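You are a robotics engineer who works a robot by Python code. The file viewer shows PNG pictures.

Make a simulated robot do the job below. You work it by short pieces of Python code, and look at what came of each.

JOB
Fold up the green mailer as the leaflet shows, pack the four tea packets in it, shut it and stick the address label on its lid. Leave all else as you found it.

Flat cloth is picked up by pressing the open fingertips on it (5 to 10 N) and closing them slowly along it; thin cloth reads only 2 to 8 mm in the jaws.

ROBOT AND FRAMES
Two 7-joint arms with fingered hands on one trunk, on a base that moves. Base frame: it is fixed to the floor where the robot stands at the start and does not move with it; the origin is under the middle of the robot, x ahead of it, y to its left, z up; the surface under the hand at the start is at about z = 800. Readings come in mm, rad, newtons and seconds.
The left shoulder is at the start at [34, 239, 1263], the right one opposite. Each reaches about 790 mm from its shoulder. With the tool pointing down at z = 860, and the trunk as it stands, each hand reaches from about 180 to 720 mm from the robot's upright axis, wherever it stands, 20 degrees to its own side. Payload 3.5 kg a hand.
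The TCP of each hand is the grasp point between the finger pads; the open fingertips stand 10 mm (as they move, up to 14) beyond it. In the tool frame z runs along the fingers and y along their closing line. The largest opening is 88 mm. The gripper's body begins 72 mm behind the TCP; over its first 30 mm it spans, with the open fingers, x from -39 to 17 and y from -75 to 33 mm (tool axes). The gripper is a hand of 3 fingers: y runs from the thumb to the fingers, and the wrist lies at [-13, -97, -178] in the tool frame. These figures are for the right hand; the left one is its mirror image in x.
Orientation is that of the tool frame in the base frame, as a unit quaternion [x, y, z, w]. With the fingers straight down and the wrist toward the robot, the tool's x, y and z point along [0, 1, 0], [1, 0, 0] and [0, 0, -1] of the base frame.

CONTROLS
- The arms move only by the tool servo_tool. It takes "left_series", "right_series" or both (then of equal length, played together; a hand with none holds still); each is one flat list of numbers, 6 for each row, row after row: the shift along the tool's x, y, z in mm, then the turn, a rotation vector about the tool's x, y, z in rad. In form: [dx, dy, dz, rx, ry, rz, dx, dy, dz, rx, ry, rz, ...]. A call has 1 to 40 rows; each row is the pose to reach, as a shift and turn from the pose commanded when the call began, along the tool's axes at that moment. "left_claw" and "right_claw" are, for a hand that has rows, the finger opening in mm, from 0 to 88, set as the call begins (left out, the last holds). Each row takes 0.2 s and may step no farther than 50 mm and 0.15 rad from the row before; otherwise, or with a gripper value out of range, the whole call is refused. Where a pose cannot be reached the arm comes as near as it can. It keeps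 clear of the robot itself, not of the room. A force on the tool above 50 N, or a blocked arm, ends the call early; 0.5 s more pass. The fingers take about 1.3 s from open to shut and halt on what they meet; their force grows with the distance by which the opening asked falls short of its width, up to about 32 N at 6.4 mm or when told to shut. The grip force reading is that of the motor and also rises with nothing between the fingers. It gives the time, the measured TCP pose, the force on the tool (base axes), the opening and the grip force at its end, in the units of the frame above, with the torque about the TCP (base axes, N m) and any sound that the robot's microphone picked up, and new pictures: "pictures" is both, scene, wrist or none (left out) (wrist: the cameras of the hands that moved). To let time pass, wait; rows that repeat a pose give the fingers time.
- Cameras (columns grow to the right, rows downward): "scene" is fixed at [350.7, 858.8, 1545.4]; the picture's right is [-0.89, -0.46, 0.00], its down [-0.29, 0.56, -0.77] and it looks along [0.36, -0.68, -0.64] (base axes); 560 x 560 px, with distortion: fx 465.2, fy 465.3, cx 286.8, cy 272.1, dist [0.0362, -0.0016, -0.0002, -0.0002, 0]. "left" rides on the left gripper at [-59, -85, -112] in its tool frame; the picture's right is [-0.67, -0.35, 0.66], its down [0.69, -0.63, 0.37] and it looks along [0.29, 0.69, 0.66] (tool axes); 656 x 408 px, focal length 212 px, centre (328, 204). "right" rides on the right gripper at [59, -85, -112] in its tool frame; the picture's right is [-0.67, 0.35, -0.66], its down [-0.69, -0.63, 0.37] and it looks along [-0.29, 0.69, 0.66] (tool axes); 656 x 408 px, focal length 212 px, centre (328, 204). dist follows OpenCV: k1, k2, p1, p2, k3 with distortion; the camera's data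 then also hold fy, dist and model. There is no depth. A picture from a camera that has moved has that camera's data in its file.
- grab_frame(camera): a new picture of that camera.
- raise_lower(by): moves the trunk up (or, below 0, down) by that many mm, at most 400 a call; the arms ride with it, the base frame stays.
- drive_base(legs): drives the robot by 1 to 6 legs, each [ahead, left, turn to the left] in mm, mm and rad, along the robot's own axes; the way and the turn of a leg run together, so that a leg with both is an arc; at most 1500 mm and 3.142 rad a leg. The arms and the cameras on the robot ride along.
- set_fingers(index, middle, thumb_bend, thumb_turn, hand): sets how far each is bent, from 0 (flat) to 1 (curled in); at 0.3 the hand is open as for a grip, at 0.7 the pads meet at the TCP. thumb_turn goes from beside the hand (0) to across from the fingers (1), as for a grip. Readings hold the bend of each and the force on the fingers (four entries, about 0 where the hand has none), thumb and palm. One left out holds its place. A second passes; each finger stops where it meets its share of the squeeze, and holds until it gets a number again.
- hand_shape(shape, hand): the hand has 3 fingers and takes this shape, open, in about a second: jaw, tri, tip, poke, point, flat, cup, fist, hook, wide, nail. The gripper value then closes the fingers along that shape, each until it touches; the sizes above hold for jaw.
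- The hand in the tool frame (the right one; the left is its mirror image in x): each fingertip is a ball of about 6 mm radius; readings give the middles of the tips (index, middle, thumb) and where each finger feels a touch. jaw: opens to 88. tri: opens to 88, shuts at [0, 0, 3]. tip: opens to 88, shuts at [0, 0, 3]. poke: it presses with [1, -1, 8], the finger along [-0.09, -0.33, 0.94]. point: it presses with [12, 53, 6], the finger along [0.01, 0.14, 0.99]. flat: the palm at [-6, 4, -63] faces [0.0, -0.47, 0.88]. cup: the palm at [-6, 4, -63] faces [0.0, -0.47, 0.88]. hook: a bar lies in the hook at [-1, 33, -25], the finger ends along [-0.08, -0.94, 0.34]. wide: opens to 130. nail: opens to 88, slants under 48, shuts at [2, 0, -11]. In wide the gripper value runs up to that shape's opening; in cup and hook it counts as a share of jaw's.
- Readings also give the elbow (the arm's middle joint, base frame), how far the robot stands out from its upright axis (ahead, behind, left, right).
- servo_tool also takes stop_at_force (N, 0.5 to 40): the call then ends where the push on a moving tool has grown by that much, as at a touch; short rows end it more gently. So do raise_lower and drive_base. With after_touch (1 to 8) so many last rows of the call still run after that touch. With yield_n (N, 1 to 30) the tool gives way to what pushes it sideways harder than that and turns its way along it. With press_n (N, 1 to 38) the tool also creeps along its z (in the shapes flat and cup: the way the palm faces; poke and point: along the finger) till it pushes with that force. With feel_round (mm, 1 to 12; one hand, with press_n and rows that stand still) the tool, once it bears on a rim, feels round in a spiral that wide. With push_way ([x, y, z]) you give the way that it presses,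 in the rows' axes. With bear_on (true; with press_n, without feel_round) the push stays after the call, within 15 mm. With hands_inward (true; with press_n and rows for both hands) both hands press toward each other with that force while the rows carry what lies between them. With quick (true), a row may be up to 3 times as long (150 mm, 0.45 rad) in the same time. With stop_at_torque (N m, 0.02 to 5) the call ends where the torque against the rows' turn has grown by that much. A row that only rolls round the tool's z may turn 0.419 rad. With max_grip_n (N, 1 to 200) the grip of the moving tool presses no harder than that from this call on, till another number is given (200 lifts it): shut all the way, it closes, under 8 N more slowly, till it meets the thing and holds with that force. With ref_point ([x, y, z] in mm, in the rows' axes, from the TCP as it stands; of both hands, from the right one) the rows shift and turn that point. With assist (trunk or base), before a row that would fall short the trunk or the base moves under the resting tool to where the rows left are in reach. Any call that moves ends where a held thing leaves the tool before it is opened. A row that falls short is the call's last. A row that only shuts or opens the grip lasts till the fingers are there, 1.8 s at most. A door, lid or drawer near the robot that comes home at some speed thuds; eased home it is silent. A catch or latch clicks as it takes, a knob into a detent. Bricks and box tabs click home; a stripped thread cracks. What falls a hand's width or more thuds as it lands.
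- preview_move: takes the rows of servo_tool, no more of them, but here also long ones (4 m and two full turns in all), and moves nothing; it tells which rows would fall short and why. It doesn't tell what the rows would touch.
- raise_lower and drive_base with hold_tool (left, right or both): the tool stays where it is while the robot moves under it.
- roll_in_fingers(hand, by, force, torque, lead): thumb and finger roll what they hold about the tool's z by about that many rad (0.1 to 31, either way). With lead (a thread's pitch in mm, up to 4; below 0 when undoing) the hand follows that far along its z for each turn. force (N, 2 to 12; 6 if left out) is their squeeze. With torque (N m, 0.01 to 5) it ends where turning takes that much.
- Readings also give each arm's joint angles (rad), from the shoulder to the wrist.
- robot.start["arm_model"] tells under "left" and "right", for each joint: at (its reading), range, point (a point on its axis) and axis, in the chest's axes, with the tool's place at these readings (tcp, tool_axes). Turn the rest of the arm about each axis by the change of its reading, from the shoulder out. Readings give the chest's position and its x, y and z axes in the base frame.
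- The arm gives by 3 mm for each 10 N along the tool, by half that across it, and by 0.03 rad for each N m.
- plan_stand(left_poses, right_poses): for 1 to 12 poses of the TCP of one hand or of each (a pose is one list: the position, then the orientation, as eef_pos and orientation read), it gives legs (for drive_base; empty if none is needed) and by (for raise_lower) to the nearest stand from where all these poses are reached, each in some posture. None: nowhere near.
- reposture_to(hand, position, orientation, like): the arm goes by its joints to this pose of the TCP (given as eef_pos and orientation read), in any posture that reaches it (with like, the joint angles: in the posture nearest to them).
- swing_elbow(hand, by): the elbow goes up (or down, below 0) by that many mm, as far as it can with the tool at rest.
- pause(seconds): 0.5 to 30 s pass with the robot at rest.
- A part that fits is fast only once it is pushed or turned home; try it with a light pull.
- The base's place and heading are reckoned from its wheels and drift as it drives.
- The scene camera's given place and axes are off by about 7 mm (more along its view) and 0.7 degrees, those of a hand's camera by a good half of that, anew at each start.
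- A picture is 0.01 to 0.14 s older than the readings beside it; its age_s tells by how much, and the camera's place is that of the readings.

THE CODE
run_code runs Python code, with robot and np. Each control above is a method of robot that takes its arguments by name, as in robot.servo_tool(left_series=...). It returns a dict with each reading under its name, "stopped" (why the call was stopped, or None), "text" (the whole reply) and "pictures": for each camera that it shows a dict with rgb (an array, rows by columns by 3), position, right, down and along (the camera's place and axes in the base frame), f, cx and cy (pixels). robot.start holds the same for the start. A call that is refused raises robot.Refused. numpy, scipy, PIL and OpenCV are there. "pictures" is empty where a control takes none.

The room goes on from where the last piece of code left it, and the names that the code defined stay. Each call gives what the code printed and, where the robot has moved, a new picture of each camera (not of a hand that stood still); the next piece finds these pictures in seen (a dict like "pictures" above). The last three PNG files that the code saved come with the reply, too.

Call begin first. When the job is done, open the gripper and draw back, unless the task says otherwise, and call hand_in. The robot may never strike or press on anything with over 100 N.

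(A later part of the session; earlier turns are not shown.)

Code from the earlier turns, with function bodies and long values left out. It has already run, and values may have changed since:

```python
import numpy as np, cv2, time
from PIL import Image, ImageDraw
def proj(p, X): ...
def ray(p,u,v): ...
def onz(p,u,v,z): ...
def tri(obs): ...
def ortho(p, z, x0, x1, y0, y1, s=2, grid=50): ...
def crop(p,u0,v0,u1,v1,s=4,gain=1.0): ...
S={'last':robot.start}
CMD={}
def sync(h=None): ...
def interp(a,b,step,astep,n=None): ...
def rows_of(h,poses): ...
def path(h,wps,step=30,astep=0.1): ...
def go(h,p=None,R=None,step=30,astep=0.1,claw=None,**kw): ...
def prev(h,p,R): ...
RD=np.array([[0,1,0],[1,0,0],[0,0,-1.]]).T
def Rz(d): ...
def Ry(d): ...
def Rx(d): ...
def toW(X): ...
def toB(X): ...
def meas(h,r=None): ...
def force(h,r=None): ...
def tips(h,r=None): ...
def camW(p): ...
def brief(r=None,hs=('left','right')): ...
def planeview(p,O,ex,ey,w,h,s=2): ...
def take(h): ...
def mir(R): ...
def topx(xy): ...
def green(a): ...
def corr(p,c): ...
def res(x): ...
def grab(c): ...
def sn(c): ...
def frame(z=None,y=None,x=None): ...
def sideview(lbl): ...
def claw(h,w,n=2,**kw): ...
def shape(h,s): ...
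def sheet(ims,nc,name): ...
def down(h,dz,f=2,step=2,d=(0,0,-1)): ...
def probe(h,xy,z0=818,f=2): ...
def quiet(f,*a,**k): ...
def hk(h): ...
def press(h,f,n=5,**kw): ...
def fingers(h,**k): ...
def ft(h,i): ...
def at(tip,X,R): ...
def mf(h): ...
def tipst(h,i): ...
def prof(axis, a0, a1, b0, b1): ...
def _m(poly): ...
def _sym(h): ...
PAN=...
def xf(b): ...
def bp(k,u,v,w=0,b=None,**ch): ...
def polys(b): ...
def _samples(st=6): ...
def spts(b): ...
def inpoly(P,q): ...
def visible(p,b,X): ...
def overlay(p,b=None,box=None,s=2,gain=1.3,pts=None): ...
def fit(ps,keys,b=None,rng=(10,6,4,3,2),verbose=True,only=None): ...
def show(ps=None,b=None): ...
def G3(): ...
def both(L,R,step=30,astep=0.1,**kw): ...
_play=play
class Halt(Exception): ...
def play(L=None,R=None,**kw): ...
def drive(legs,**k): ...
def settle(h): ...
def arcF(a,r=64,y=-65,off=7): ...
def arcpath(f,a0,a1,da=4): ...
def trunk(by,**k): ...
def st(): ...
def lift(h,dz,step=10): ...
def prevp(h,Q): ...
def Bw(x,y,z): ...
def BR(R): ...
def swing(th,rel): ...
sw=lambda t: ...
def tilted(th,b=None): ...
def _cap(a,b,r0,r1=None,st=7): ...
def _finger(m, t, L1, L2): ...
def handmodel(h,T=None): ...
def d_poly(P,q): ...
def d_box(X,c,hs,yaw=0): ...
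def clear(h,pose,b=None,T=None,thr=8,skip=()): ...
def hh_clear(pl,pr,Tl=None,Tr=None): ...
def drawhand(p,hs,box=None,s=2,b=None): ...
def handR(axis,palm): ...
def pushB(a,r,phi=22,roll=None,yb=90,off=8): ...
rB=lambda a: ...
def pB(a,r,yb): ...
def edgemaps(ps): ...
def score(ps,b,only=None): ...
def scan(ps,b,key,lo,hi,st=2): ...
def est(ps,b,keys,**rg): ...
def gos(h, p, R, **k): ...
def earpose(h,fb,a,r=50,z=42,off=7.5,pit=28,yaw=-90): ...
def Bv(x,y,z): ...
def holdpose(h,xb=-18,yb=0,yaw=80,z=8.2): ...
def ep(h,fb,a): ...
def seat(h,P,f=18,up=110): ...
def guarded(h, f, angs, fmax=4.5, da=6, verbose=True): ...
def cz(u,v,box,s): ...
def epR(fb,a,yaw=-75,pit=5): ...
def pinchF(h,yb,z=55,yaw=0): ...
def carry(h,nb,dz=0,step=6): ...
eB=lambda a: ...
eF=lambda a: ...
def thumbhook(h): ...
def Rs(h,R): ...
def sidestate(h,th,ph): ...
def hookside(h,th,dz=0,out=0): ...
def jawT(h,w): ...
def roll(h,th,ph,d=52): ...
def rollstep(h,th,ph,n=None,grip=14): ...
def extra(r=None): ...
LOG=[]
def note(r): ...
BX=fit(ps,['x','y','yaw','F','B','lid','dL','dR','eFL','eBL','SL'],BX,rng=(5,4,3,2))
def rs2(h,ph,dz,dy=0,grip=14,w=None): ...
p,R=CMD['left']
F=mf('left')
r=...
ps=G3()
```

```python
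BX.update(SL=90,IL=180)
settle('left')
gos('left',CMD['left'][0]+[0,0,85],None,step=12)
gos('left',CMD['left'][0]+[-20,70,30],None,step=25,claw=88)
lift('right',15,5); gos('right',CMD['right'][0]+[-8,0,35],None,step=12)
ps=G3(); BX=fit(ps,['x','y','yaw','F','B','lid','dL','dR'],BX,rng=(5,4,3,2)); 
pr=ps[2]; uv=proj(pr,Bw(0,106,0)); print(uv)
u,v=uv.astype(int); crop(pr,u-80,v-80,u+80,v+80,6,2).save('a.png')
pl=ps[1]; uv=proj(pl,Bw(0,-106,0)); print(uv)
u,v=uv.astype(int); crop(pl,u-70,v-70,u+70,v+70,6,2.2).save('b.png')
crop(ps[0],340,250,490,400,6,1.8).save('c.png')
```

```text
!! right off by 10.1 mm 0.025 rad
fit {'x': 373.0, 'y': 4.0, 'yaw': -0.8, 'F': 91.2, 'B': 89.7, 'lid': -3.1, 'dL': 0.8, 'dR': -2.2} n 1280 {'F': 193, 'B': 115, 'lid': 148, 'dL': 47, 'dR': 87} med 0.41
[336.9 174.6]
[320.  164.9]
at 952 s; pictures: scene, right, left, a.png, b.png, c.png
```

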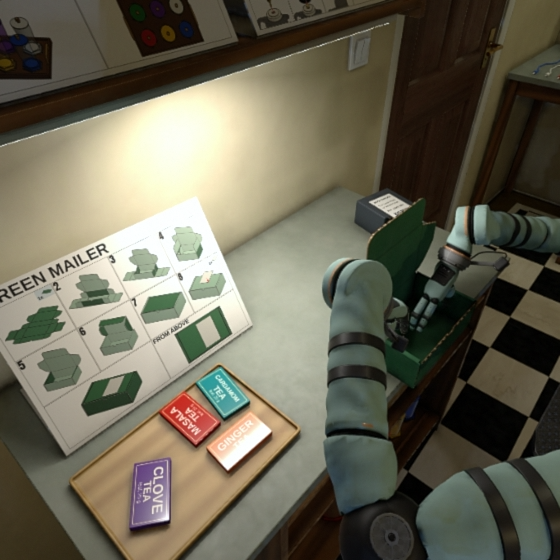

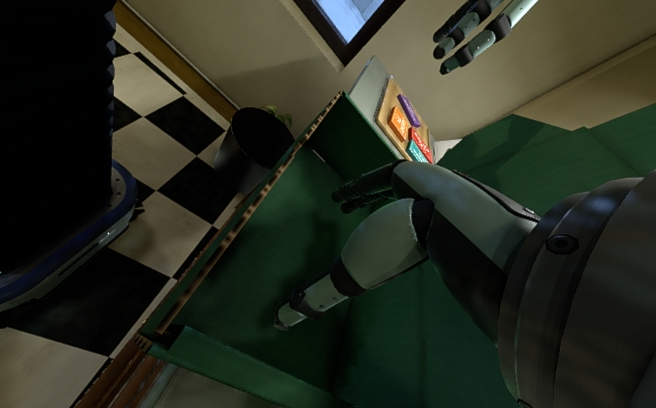

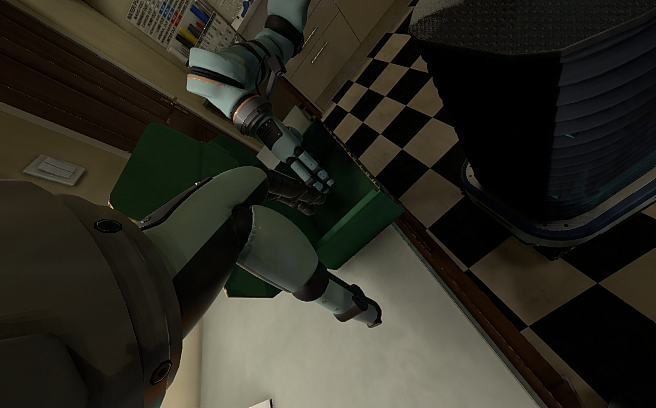

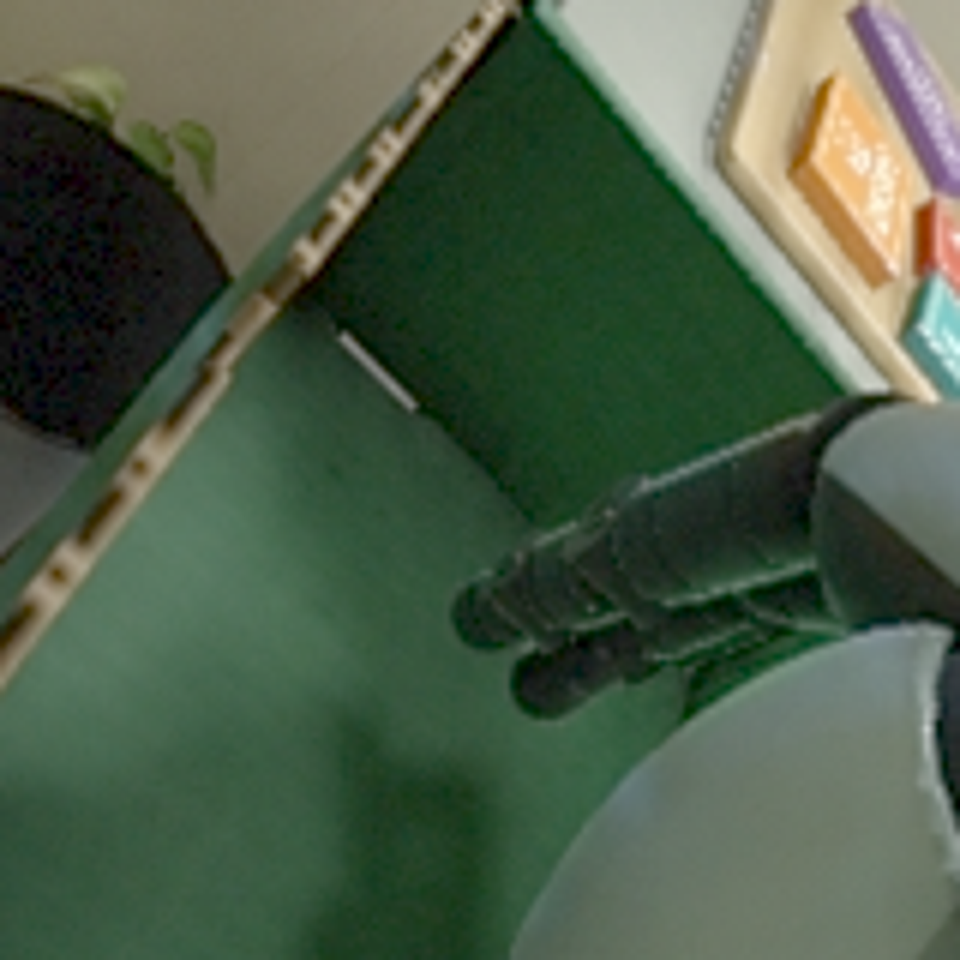

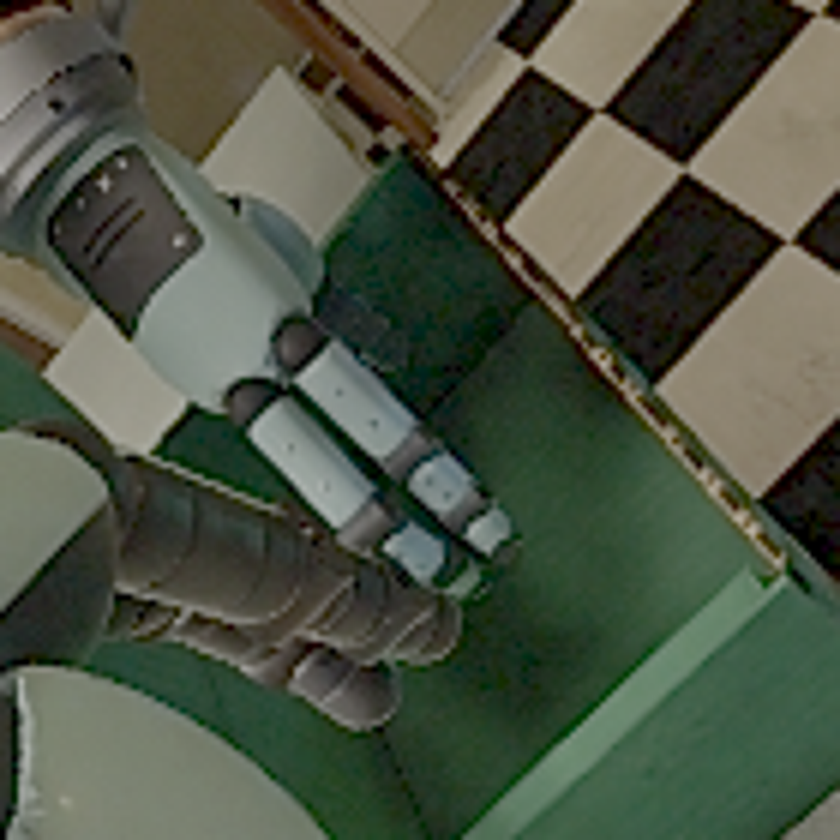

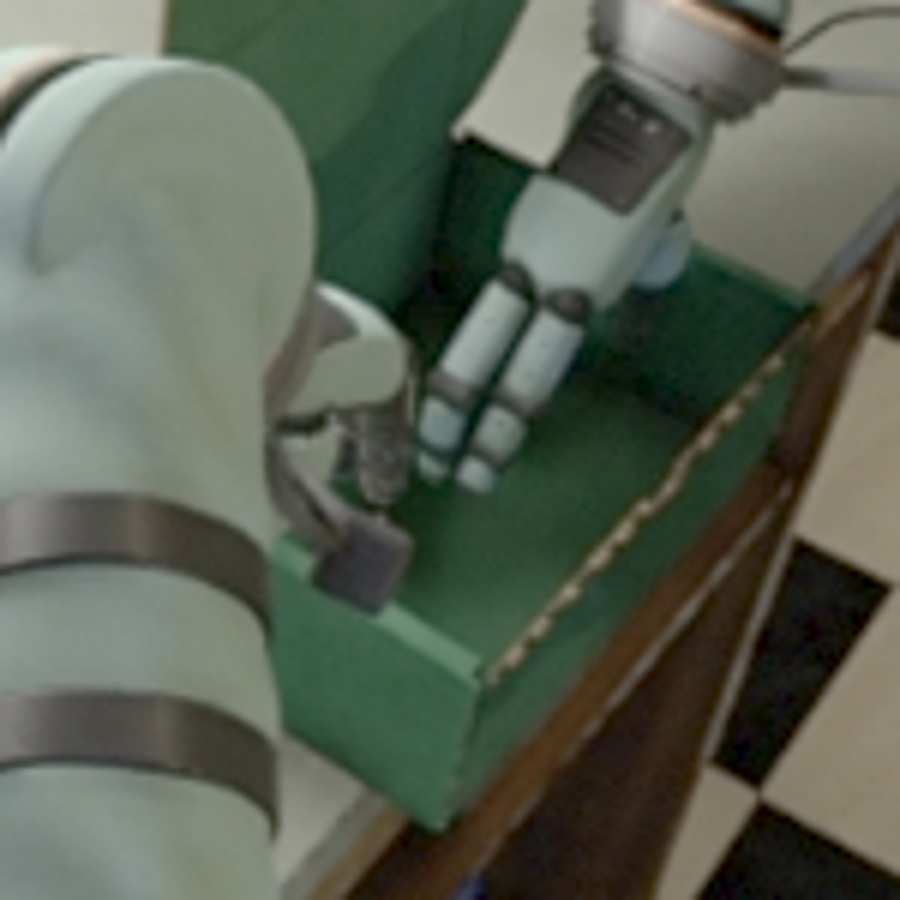

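```python
for i,t in enumerate(LOG):
    if 'heard' in t:
        for j in (i-1,i):
            L_=LOG[j].split('\n'); print(j,[l for l in L_ if l.startswith(('t:','heard')) or 'gripper_width' in l])
# left hand out of the way, right camera closer
gos('left',CMD['left'][0]+[-30,120,20],None,step=25)
gos('right',CMD['right'][0]+[0,0,60],None,step=20); settle('right')
R=mir(Rz(-90)@Ry(-50)@RD)
cam=Bw(-25,-35,140); p=cam-R@np.array([59,-85,-112.])
print(p,clear('right',(p,R),BX,thr=20),hh_clear(CMD['left'],(p,R)),prevp('right',[(p,R)]))
```

```text
-1 ['t: 952.4', 'left_gripper_width: 81.8', 'right_gripper_width: 86.2']
0 ['t: 793.1', 'left_gripper_width: 76.2', 'right_gripper_width: 13.4', 'heard: click, click']
1 ['t: 793.7', 'left_gripper_width: 76.2', 'right_gripper_width: 14.9']
2 ['t: 794.5', 'left_gripper_width: 76.3', 'right_gripper_width: 14.8', 'heard: click, click']
121 ['t: 932.6', 'left_gripper_width: 8.0', 'right_gripper_width: 76.0']
122 ['t: 936.8', 'left_gripper_width: 12.3', 'right_gripper_width: 76.0', 'heard: click, click']
[406.6 109.7 933.1] wrist/lid:-15 wrist/dR:-14 ring/lid:-9 ring/T:3 wrist/T:3 palm/lid:9 palm/T:19 (120, 'middle', 'indextip') every row is in reach
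at 957 s; pictures: scene, right, left
```

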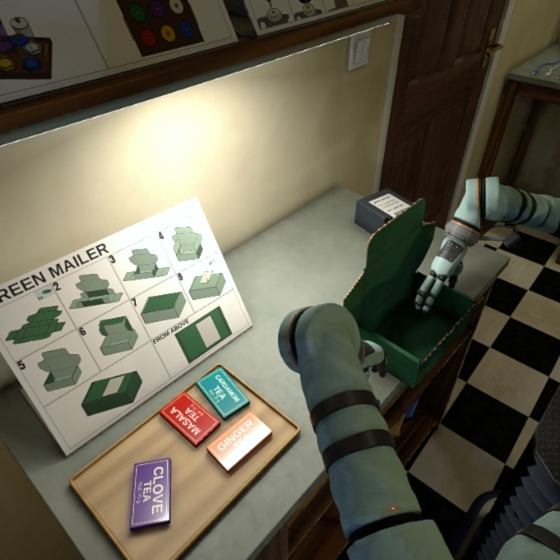

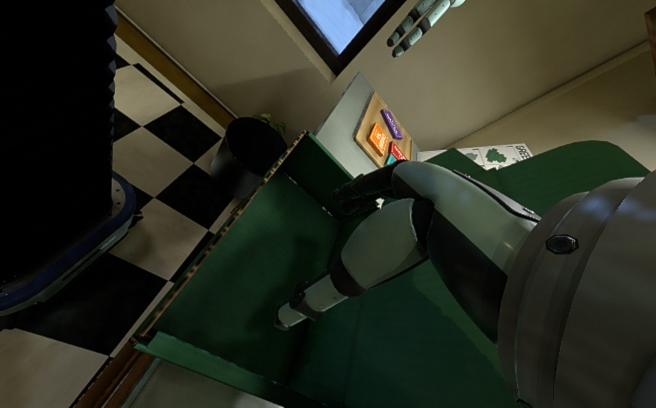

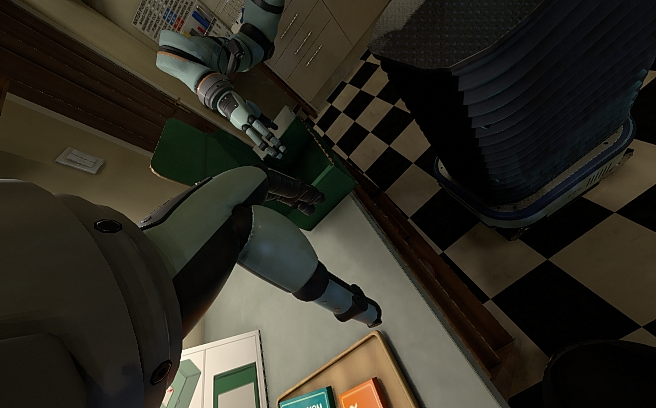

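```python
R=mir(Rz(-90)@Ry(-48)@RD)
cam=Bw(-58,-15,145); p=cam-R@np.array([59,-85,-112.])
print(p,clear('right',(p,R),BX,thr=20),hh_clear(CMD['left'],(p,R)))
gos('right',CMD['right'][0]+[-15,0,30],None,step=20)
for q in path('right',[(p,R)],20):
    c=clear('right',q,BX,thr=10)
    if c: print(c)
gos('right',p,R,step=20); robot.pause(seconds=0.5)
prs=[grab('right') for i in range(4)]; pr=dict(prs[0]); pr['rgb']=np.mean([q['rgb'] for q in prs],0).astype(np.uint8)
uv=proj(pr,Bw(0,106,20)); u,v=uv.astype(int); print(uv); crop(pr,max(u-100,0),max(v-100,0),u+100,min(v+100,408),6,2).save('a.png')
im=planeview(pr,Bw(-75,105.7,80),Bv(1,0,0),Bv(0,0,-1),150,100,6); Image.fromarray((255*(np.array(im)/255.)**0.5).astype(np.uint8)).save('b.png')
```

```text
[373.8 129.9 933.2] thumbtip/IL:18 wrist/lid:18 (85, 'middle', 'indextip')
[189.4 402.7]
at 960 s; pictures: scene, right, a.png, b.png
```

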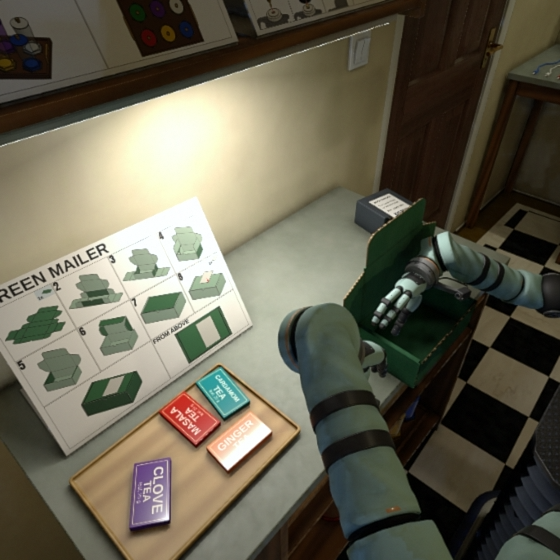

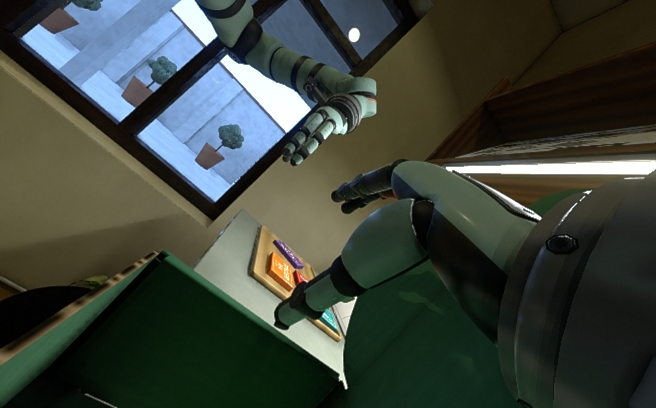

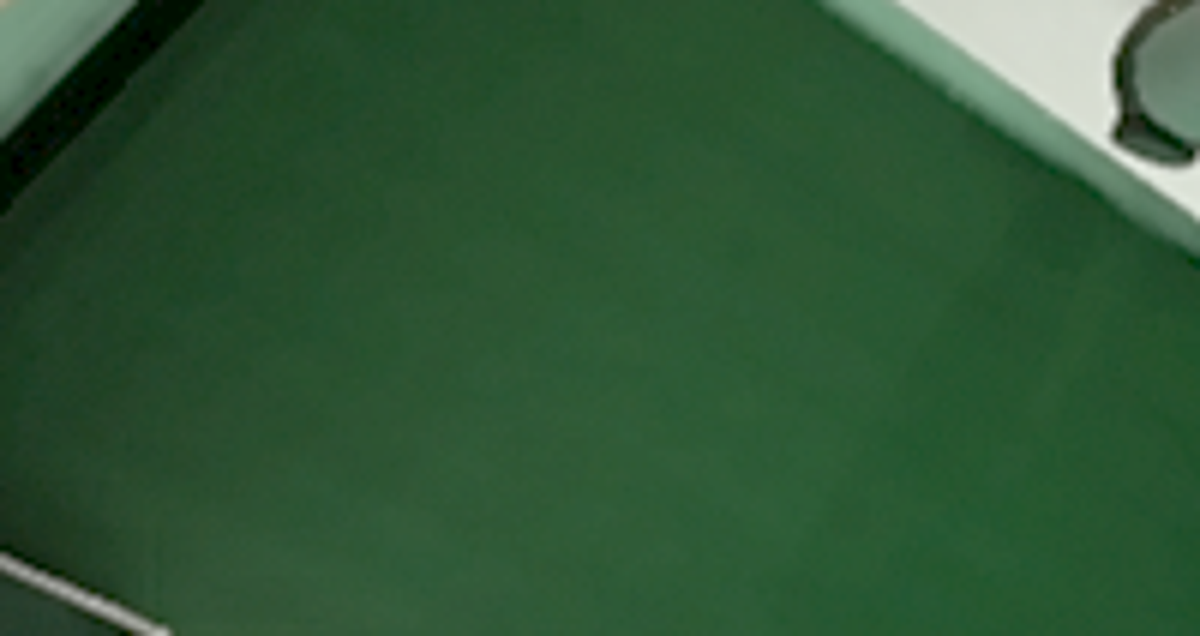

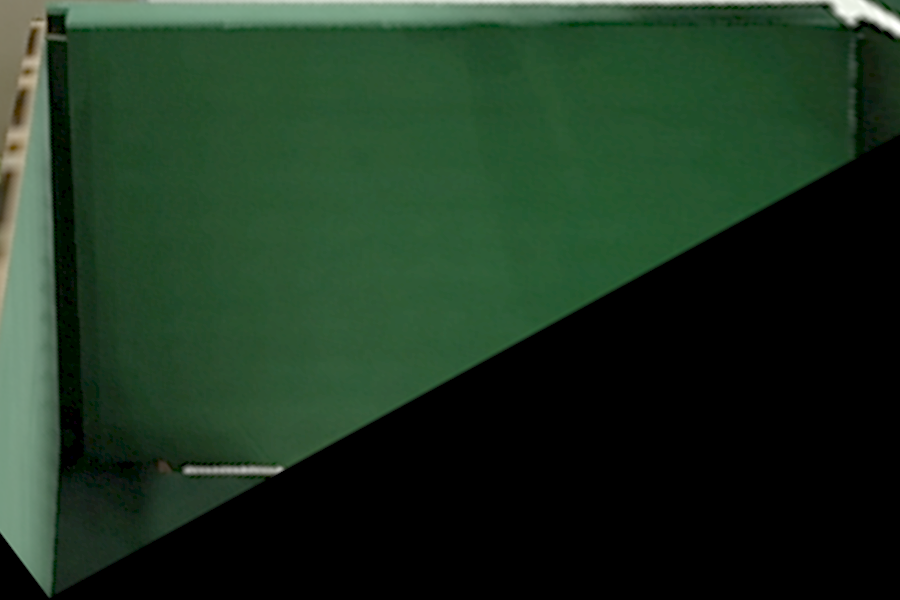

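```python
def avg(c,n=4):
    q=[grab(c) for i in range(n)]; p=dict(q[0]); p['rgb']=np.mean([k['rgb'] for k in q],0).astype(np.uint8); return p
def gam(im,g=0.5): return Image.fromarray((255*(np.array(im)/255.)**g).astype(np.uint8))
R=mir(Rz(-90)@Ry(-28)@RD)
cam=Bw(-58,-25,178); p=cam-R@np.array([59,-85,-112.])
print(p,clear('right',(p,R),BX,thr=20))
gos('right',CMD['right'][0]+[0,-10,25],None,step=20); gos('right',p,R,step=20); robot.pause(seconds=0.5)
pr=avg('right'); A=gam(planeview(pr,Bw(-75,105.7,80),Bv(1,0,0),Bv(0,0,-1),150,100,6))
gos('right',p+[-20,-280,30],R,step=30)
R=Rz(-90)@Ry(-28)@RD
cam=Bw(-58,25,178); p=cam-R@np.array([-59,-85,-112.])
print(p,clear('left',(p,R),BX,thr=20),hh_clear((p,R),CMD['right']))
for q in path('left',[(p+[0,0,20],R),(p,R)],20):
    c=clear('left',q,BX,thr=10)
    if c: print(c)
A.save('a.png')
```

```text
[373.7 107.4 919. ] 
[374.4 -97.9 919. ]  (-4, 'index', 'middletip')
at 965 s; pictures: scene, right, a.png
```

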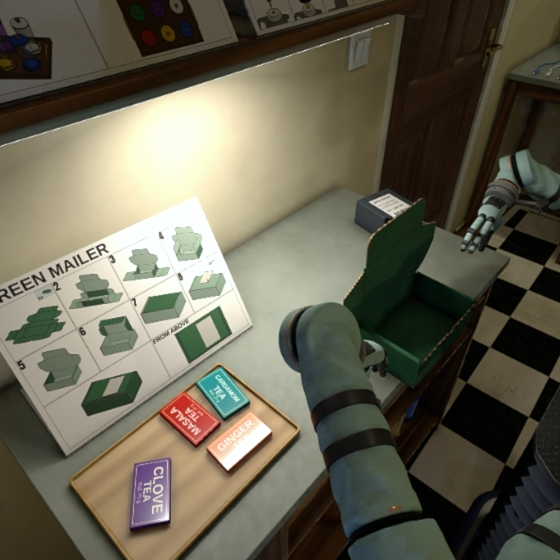

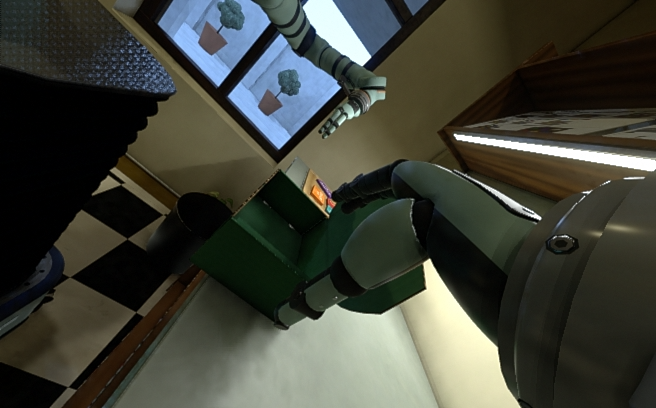

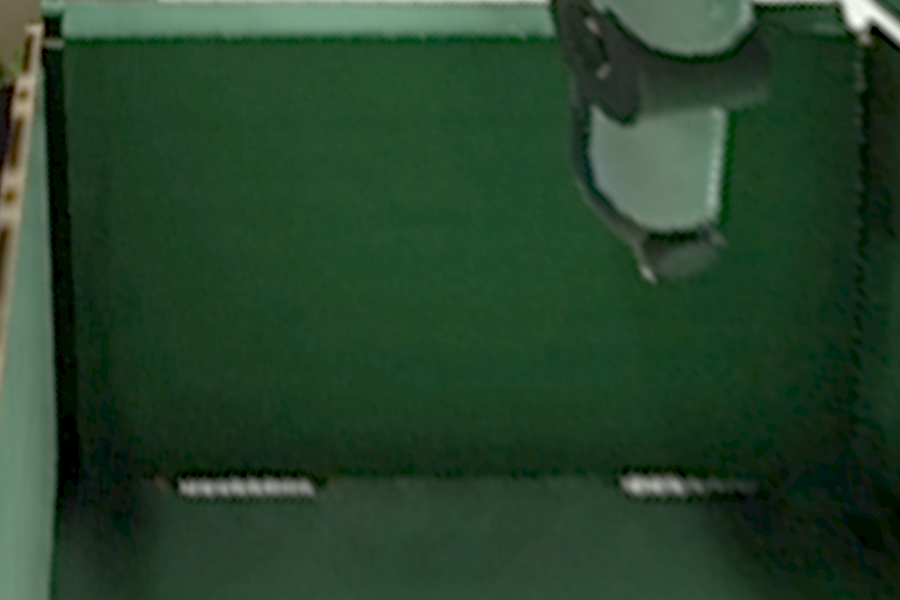

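```python
gos('right',CMD['right'][0]+[0,-90,20],None,step=30)
print(hh_clear((p,R),CMD['right']))
gos('left',p+[0,0,20],R,step=30); gos('left',p,R,step=20); robot.pause(seconds=0.5)
pl=avg('left'); gam(planeview(pl,Bw(-75,-105.7,80),Bv(1,0,0),Bv(0,0,-1),150,100,6),0.4).save('a.png')
```

```text
(75, 'middle', 'middletip')
at 972 s; pictures: scene, right, left, a.png
```

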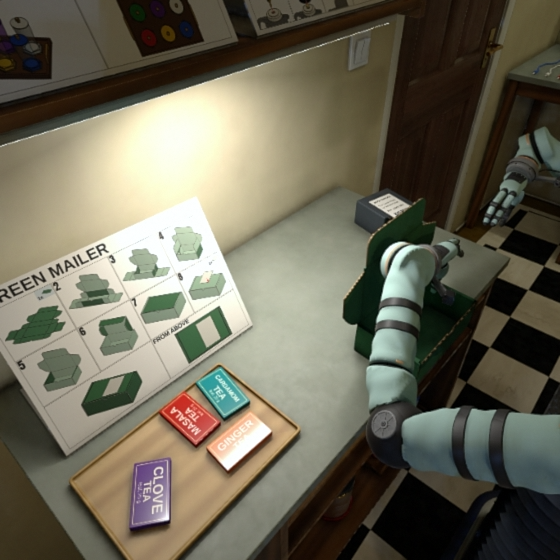

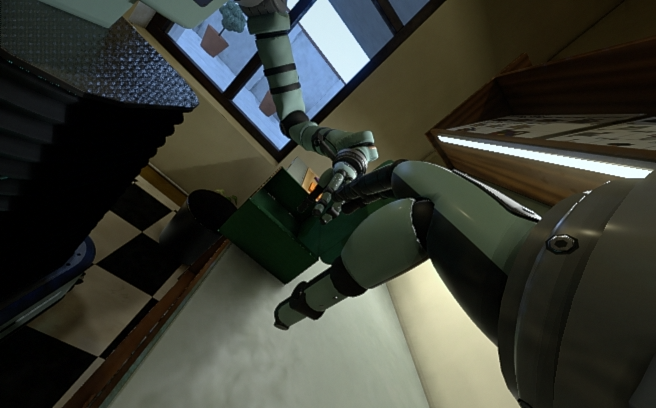

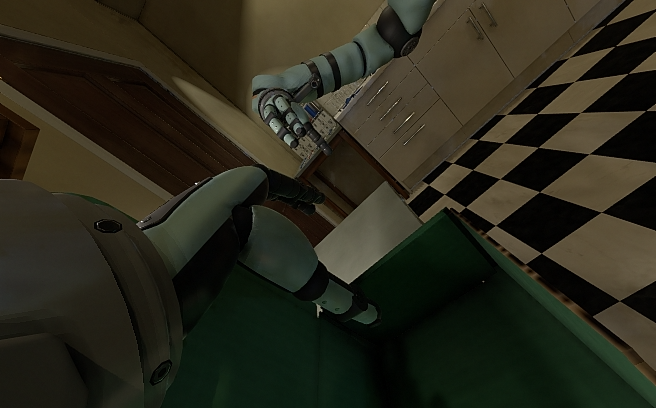

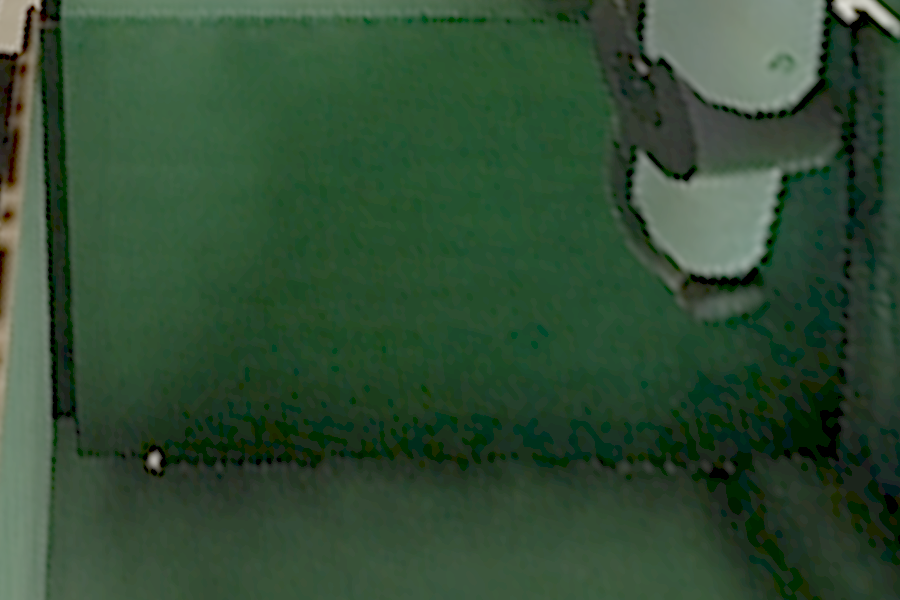

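```python
for k in('dL','T','F','lid'): print(k,np.round(np.array(PAN[k][3]),1).tolist())
gos('left',p+[-20,130,30],R,step=30)
ps=G3(); BX=fit(ps,['x','y','yaw','F','B','lid','dL','dR'],BX,rng=(5,4,3,2))
P=pinchF('left',4,50); print(P[0],clear('left',P,BX,jawT('left',30),thr=12))
print(prevp('left',[(P[0]+[0,0,80],P[1]),P,(P[0]+[55,0,0],P[1])]))
```

```text
dL [[145.0, 101.5], [147.0, 113.0], [152.0, 124.0], [161.0, 136.0], [178.0, 151.0], [202.0, 165.5], [248.0, 165.5], [270.0, 101.5]]
T [[276.3, 97.0], [322.0, 97.0], [332.0, 94.5], [340.0, 87.0], [343.0, 76.0], [343.0, -76.0], [340.0, -87.0], [332.0, -94.5], [322.0, -97.0], [276.3, -97.0]]
F [[-69.2, 109.7], [-142.2, 109.7], [-142.2, 11.0], [-136.0, 9.0], [-131.5, 3.0], [-131.5, -3.0], [-136.0, -9.0], [-142.2, -11.0], [-142.2, -109.7], [-69.2, -109.7]]
lid [[142.2, 101.5], [276.3, 101.5], [276.3, -101.5], [142.2, -101.5]]
fit {'x': 373.2, 'y': 2.7, 'yaw': -0.5, 'F': 90.9, 'B': 88.8, 'lid': -1.5, 'dL': 1.1, 'dR': -1.1} n 1260 {'F': 204, 'B': 117, 'lid': 133, 'dL': 40, 'dR': 95} med 0.41
[304.8   7.3 854.5] 
every row is in reach
at 974 s; pictures: scene, left
```

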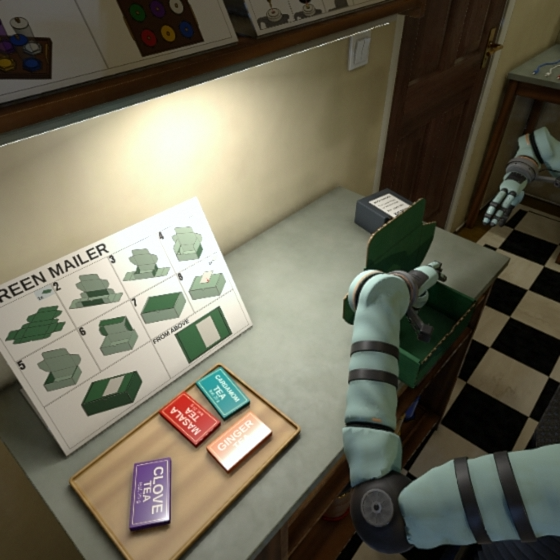

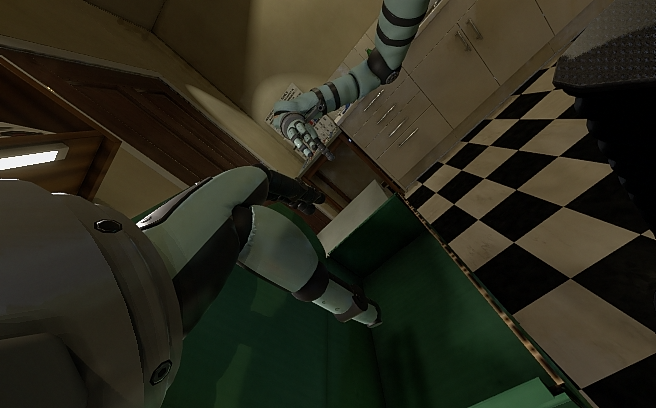

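```python
RL=Rz(-60)@Ry(-15)@RD
gos('left',np.array([340,230,990.]),RL,step=30)
P=pinchF('right',-20,50); print(P[0],clear('right',P,BX,jawT('right',30),thr=12))
print(prevp('right',[(P[0]+[0,0,80],P[1]),P,(P[0]+[55,0,0],P[1])]), hh_clear(CMD['left'],(P[0]+[0,0,80],P[1])))
for q in path('right',[(P[0]+[0,0,80],P[1])],20):
    c=clear('right',q,BX,thr=15)
    if c: print(c)
gos('right',P[0]+[0,0,80],P[1],step=30,claw=34); settle('right')
gos('right',P[0],P[1],step=12); print(mf('right'))
claw('right',0,n=3,max_grip_n=30); print(mf('right'),S['last']['right_gripper_width'],S['last']['right_finger forces'])
nb=dict(BX,x=425,y=2,yaw=0)
carry('right',nb,step=6); print(mf('right'))
ps=G3(); BX=fit(ps,['x','y','yaw','F','B','lid','dL','dR'],nb,rng=(6,4,3,2)); show(ps,BX)
```

```text
[304.6 -16.7 854.5] 
every row is in reach (179, 'index', 'cam')
[-0.3 -0.1  0.3]
[-0.1  0.6 -0.1] 0.0 [17.0, 12.2, 0.0, 0.1, 29.4, 0.1]
[0.1 0.2 0.1]
fit {'x': 428.8, 'y': 0.9, 'yaw': -2.4, 'F': 87.6, 'B': 87.1, 'lid': 0.8, 'dL': 5.3, 'dR': 0.7} n 1615 {'F': 197, 'B': 196, 'lid': 239, 'dL': 79, 'dR': 120} med 0.34
at 990 s; pictures: scene, right, left, a.png, b.png, c.png
```

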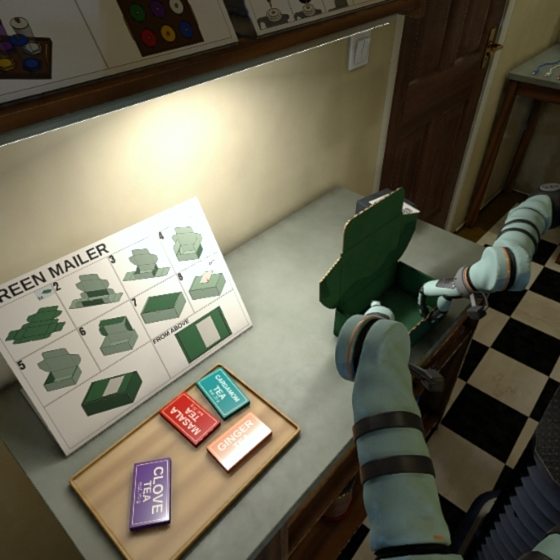

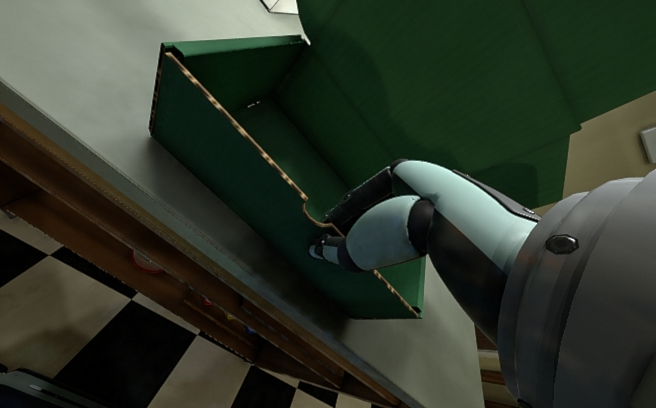

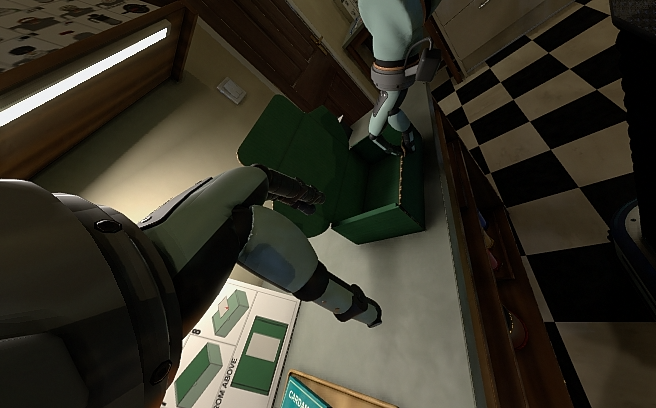

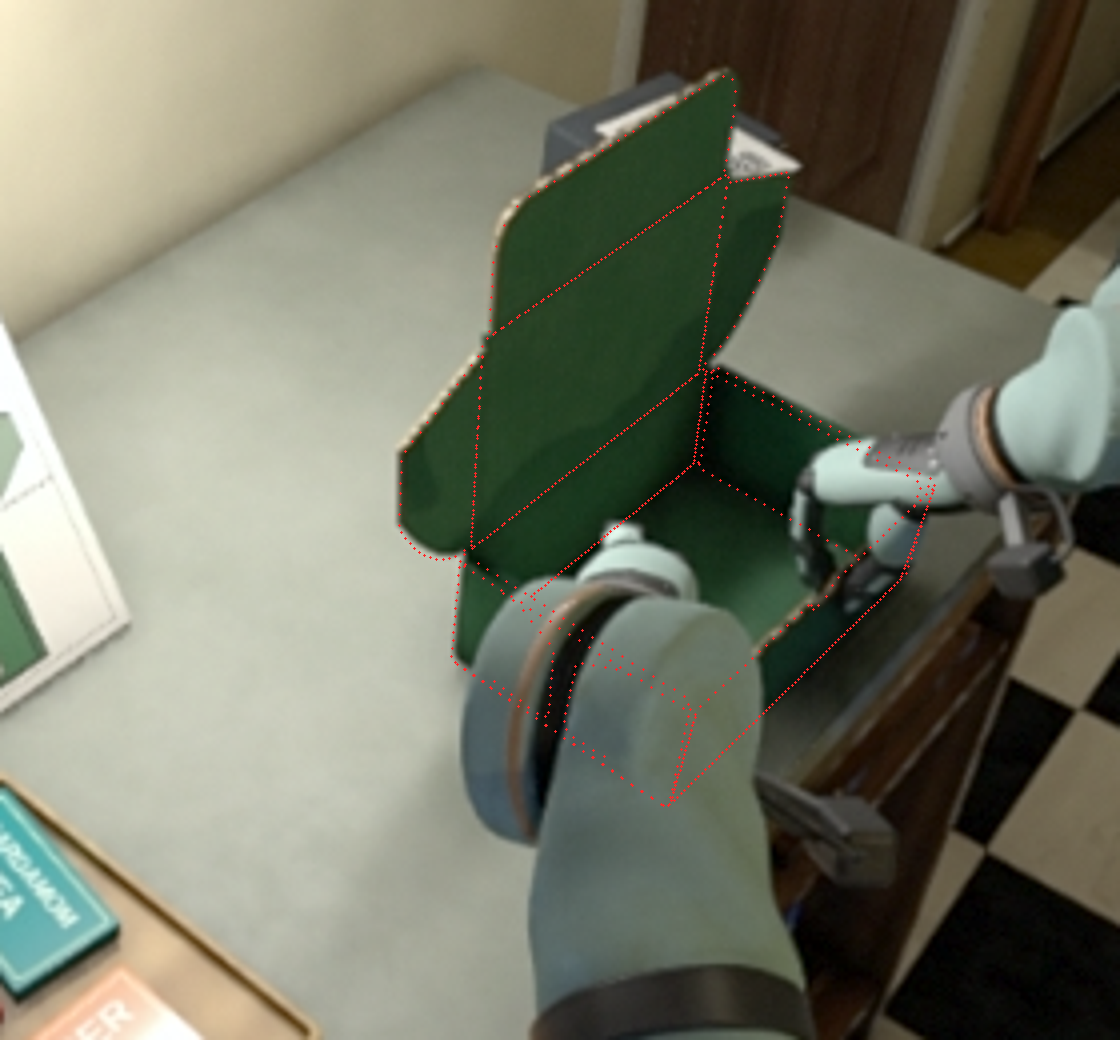

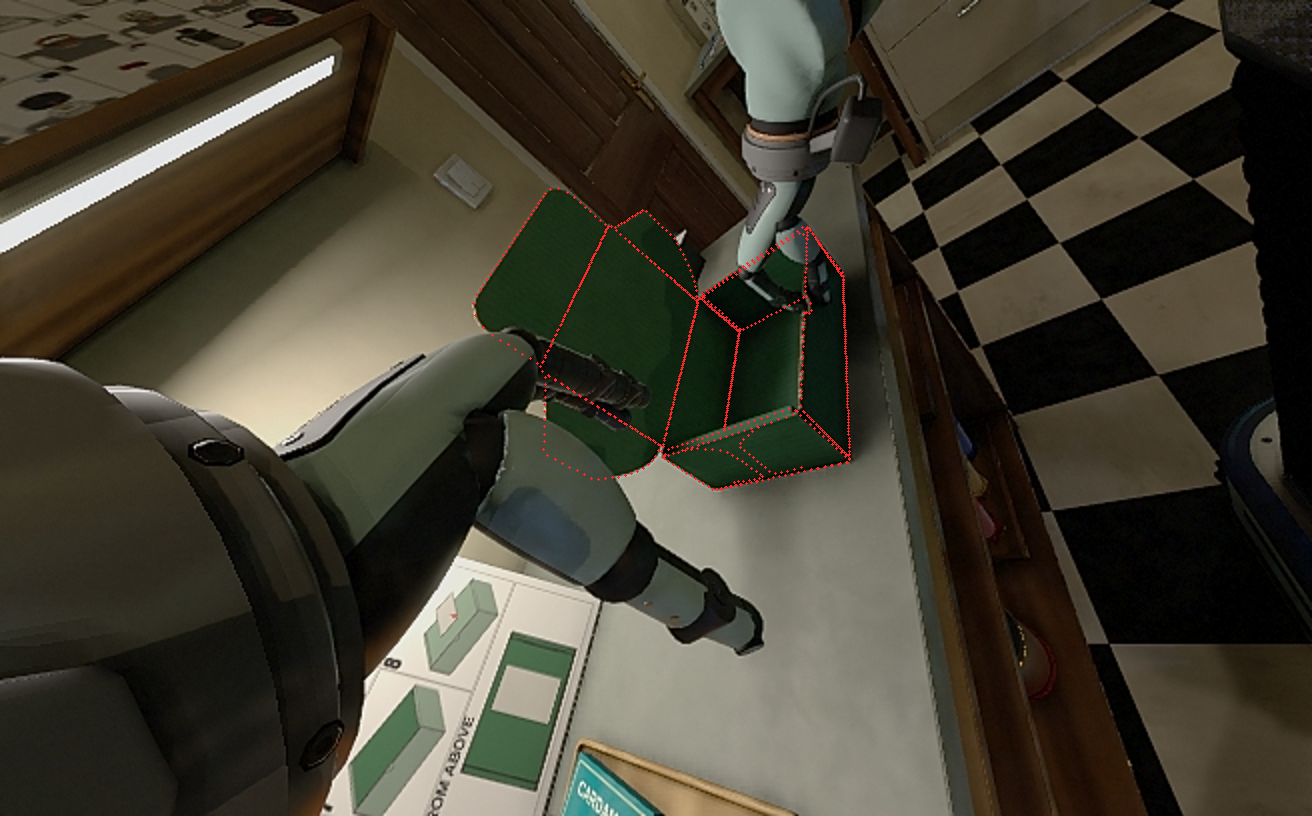

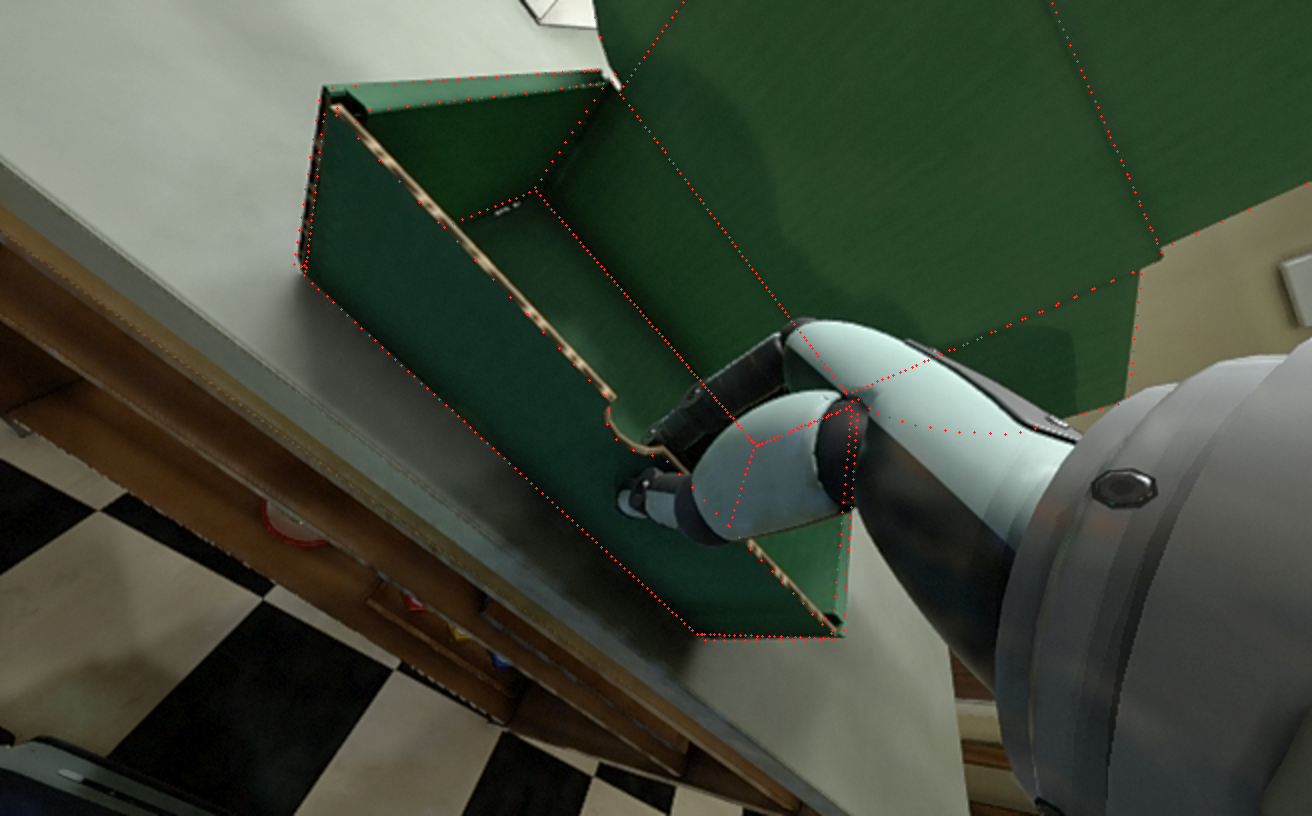

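```python
claw('right',36,n=3); settle('right')
gos('right',CMD['right'][0]+[0,0,70],None,step=15)
RR=mir(Rz(-45)@Ry(-10)@RD)
gos('right',np.array([320,-170,950.]),RR,step=30,claw=88)
ps=G3(); BX=fit(ps,['x','y','yaw','F','B','lid','dL','dR'],BX,rng=(6,4,3,2))
R=Rz(0)@Ry(20)@RD
p=np.array([420,500,930.])
print(prevp('left',[(p,R)]),clear('left',(p,R),BX,thr=40))
```

```text
fit {'x': 427.4, 'y': 1.0, 'yaw': -2.7, 'F': 88.0, 'B': 86.0, 'lid': 2.4, 'dL': 4.3, 'dR': 1.5} n 1986 {'F': 247, 'B': 212, 'lid': 271, 'dL': 116, 'dR': 109} med 0.27
every row is in reach
at 997 s; pictures: scene, right
```

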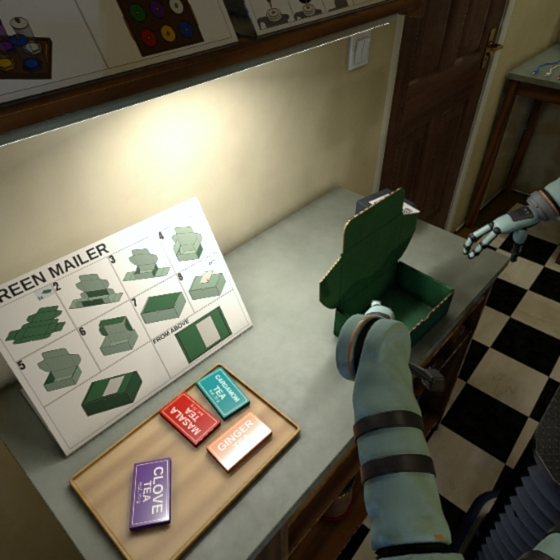

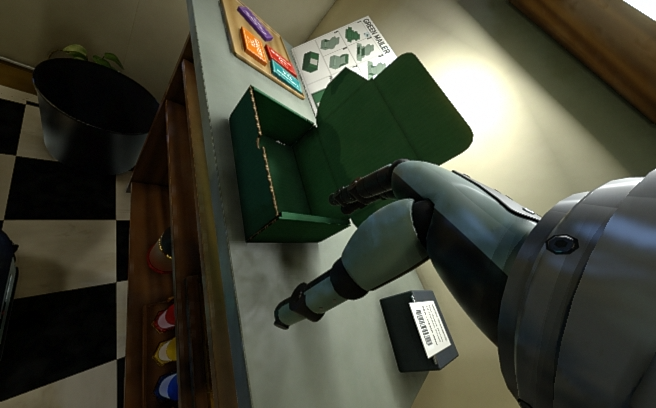

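```python
sc0=avg('scene')
R=Rz(0)@Ry(10)@RD
gos('left',np.array([400,420,950.]),R,step=30)
gos('left',np.array([480,540,890.]),R,step=30); robot.pause(seconds=0.5); v1=avg('left')
gos('left',np.array([440,660,900.]),Rz(10)@Ry(10)@RD,step=30); robot.pause(seconds=0.5); v2=avg('left')
ortho(v1,822,390,660,310,690,3).save('a.png'); ortho(v2,822,390,660,310,690,3).save('b.png'); ortho(sc0,822,390,660,310,690,3).save('c.png')
```

```text
at 1008 s; pictures: scene, left, a.png, b.png, c.png
```

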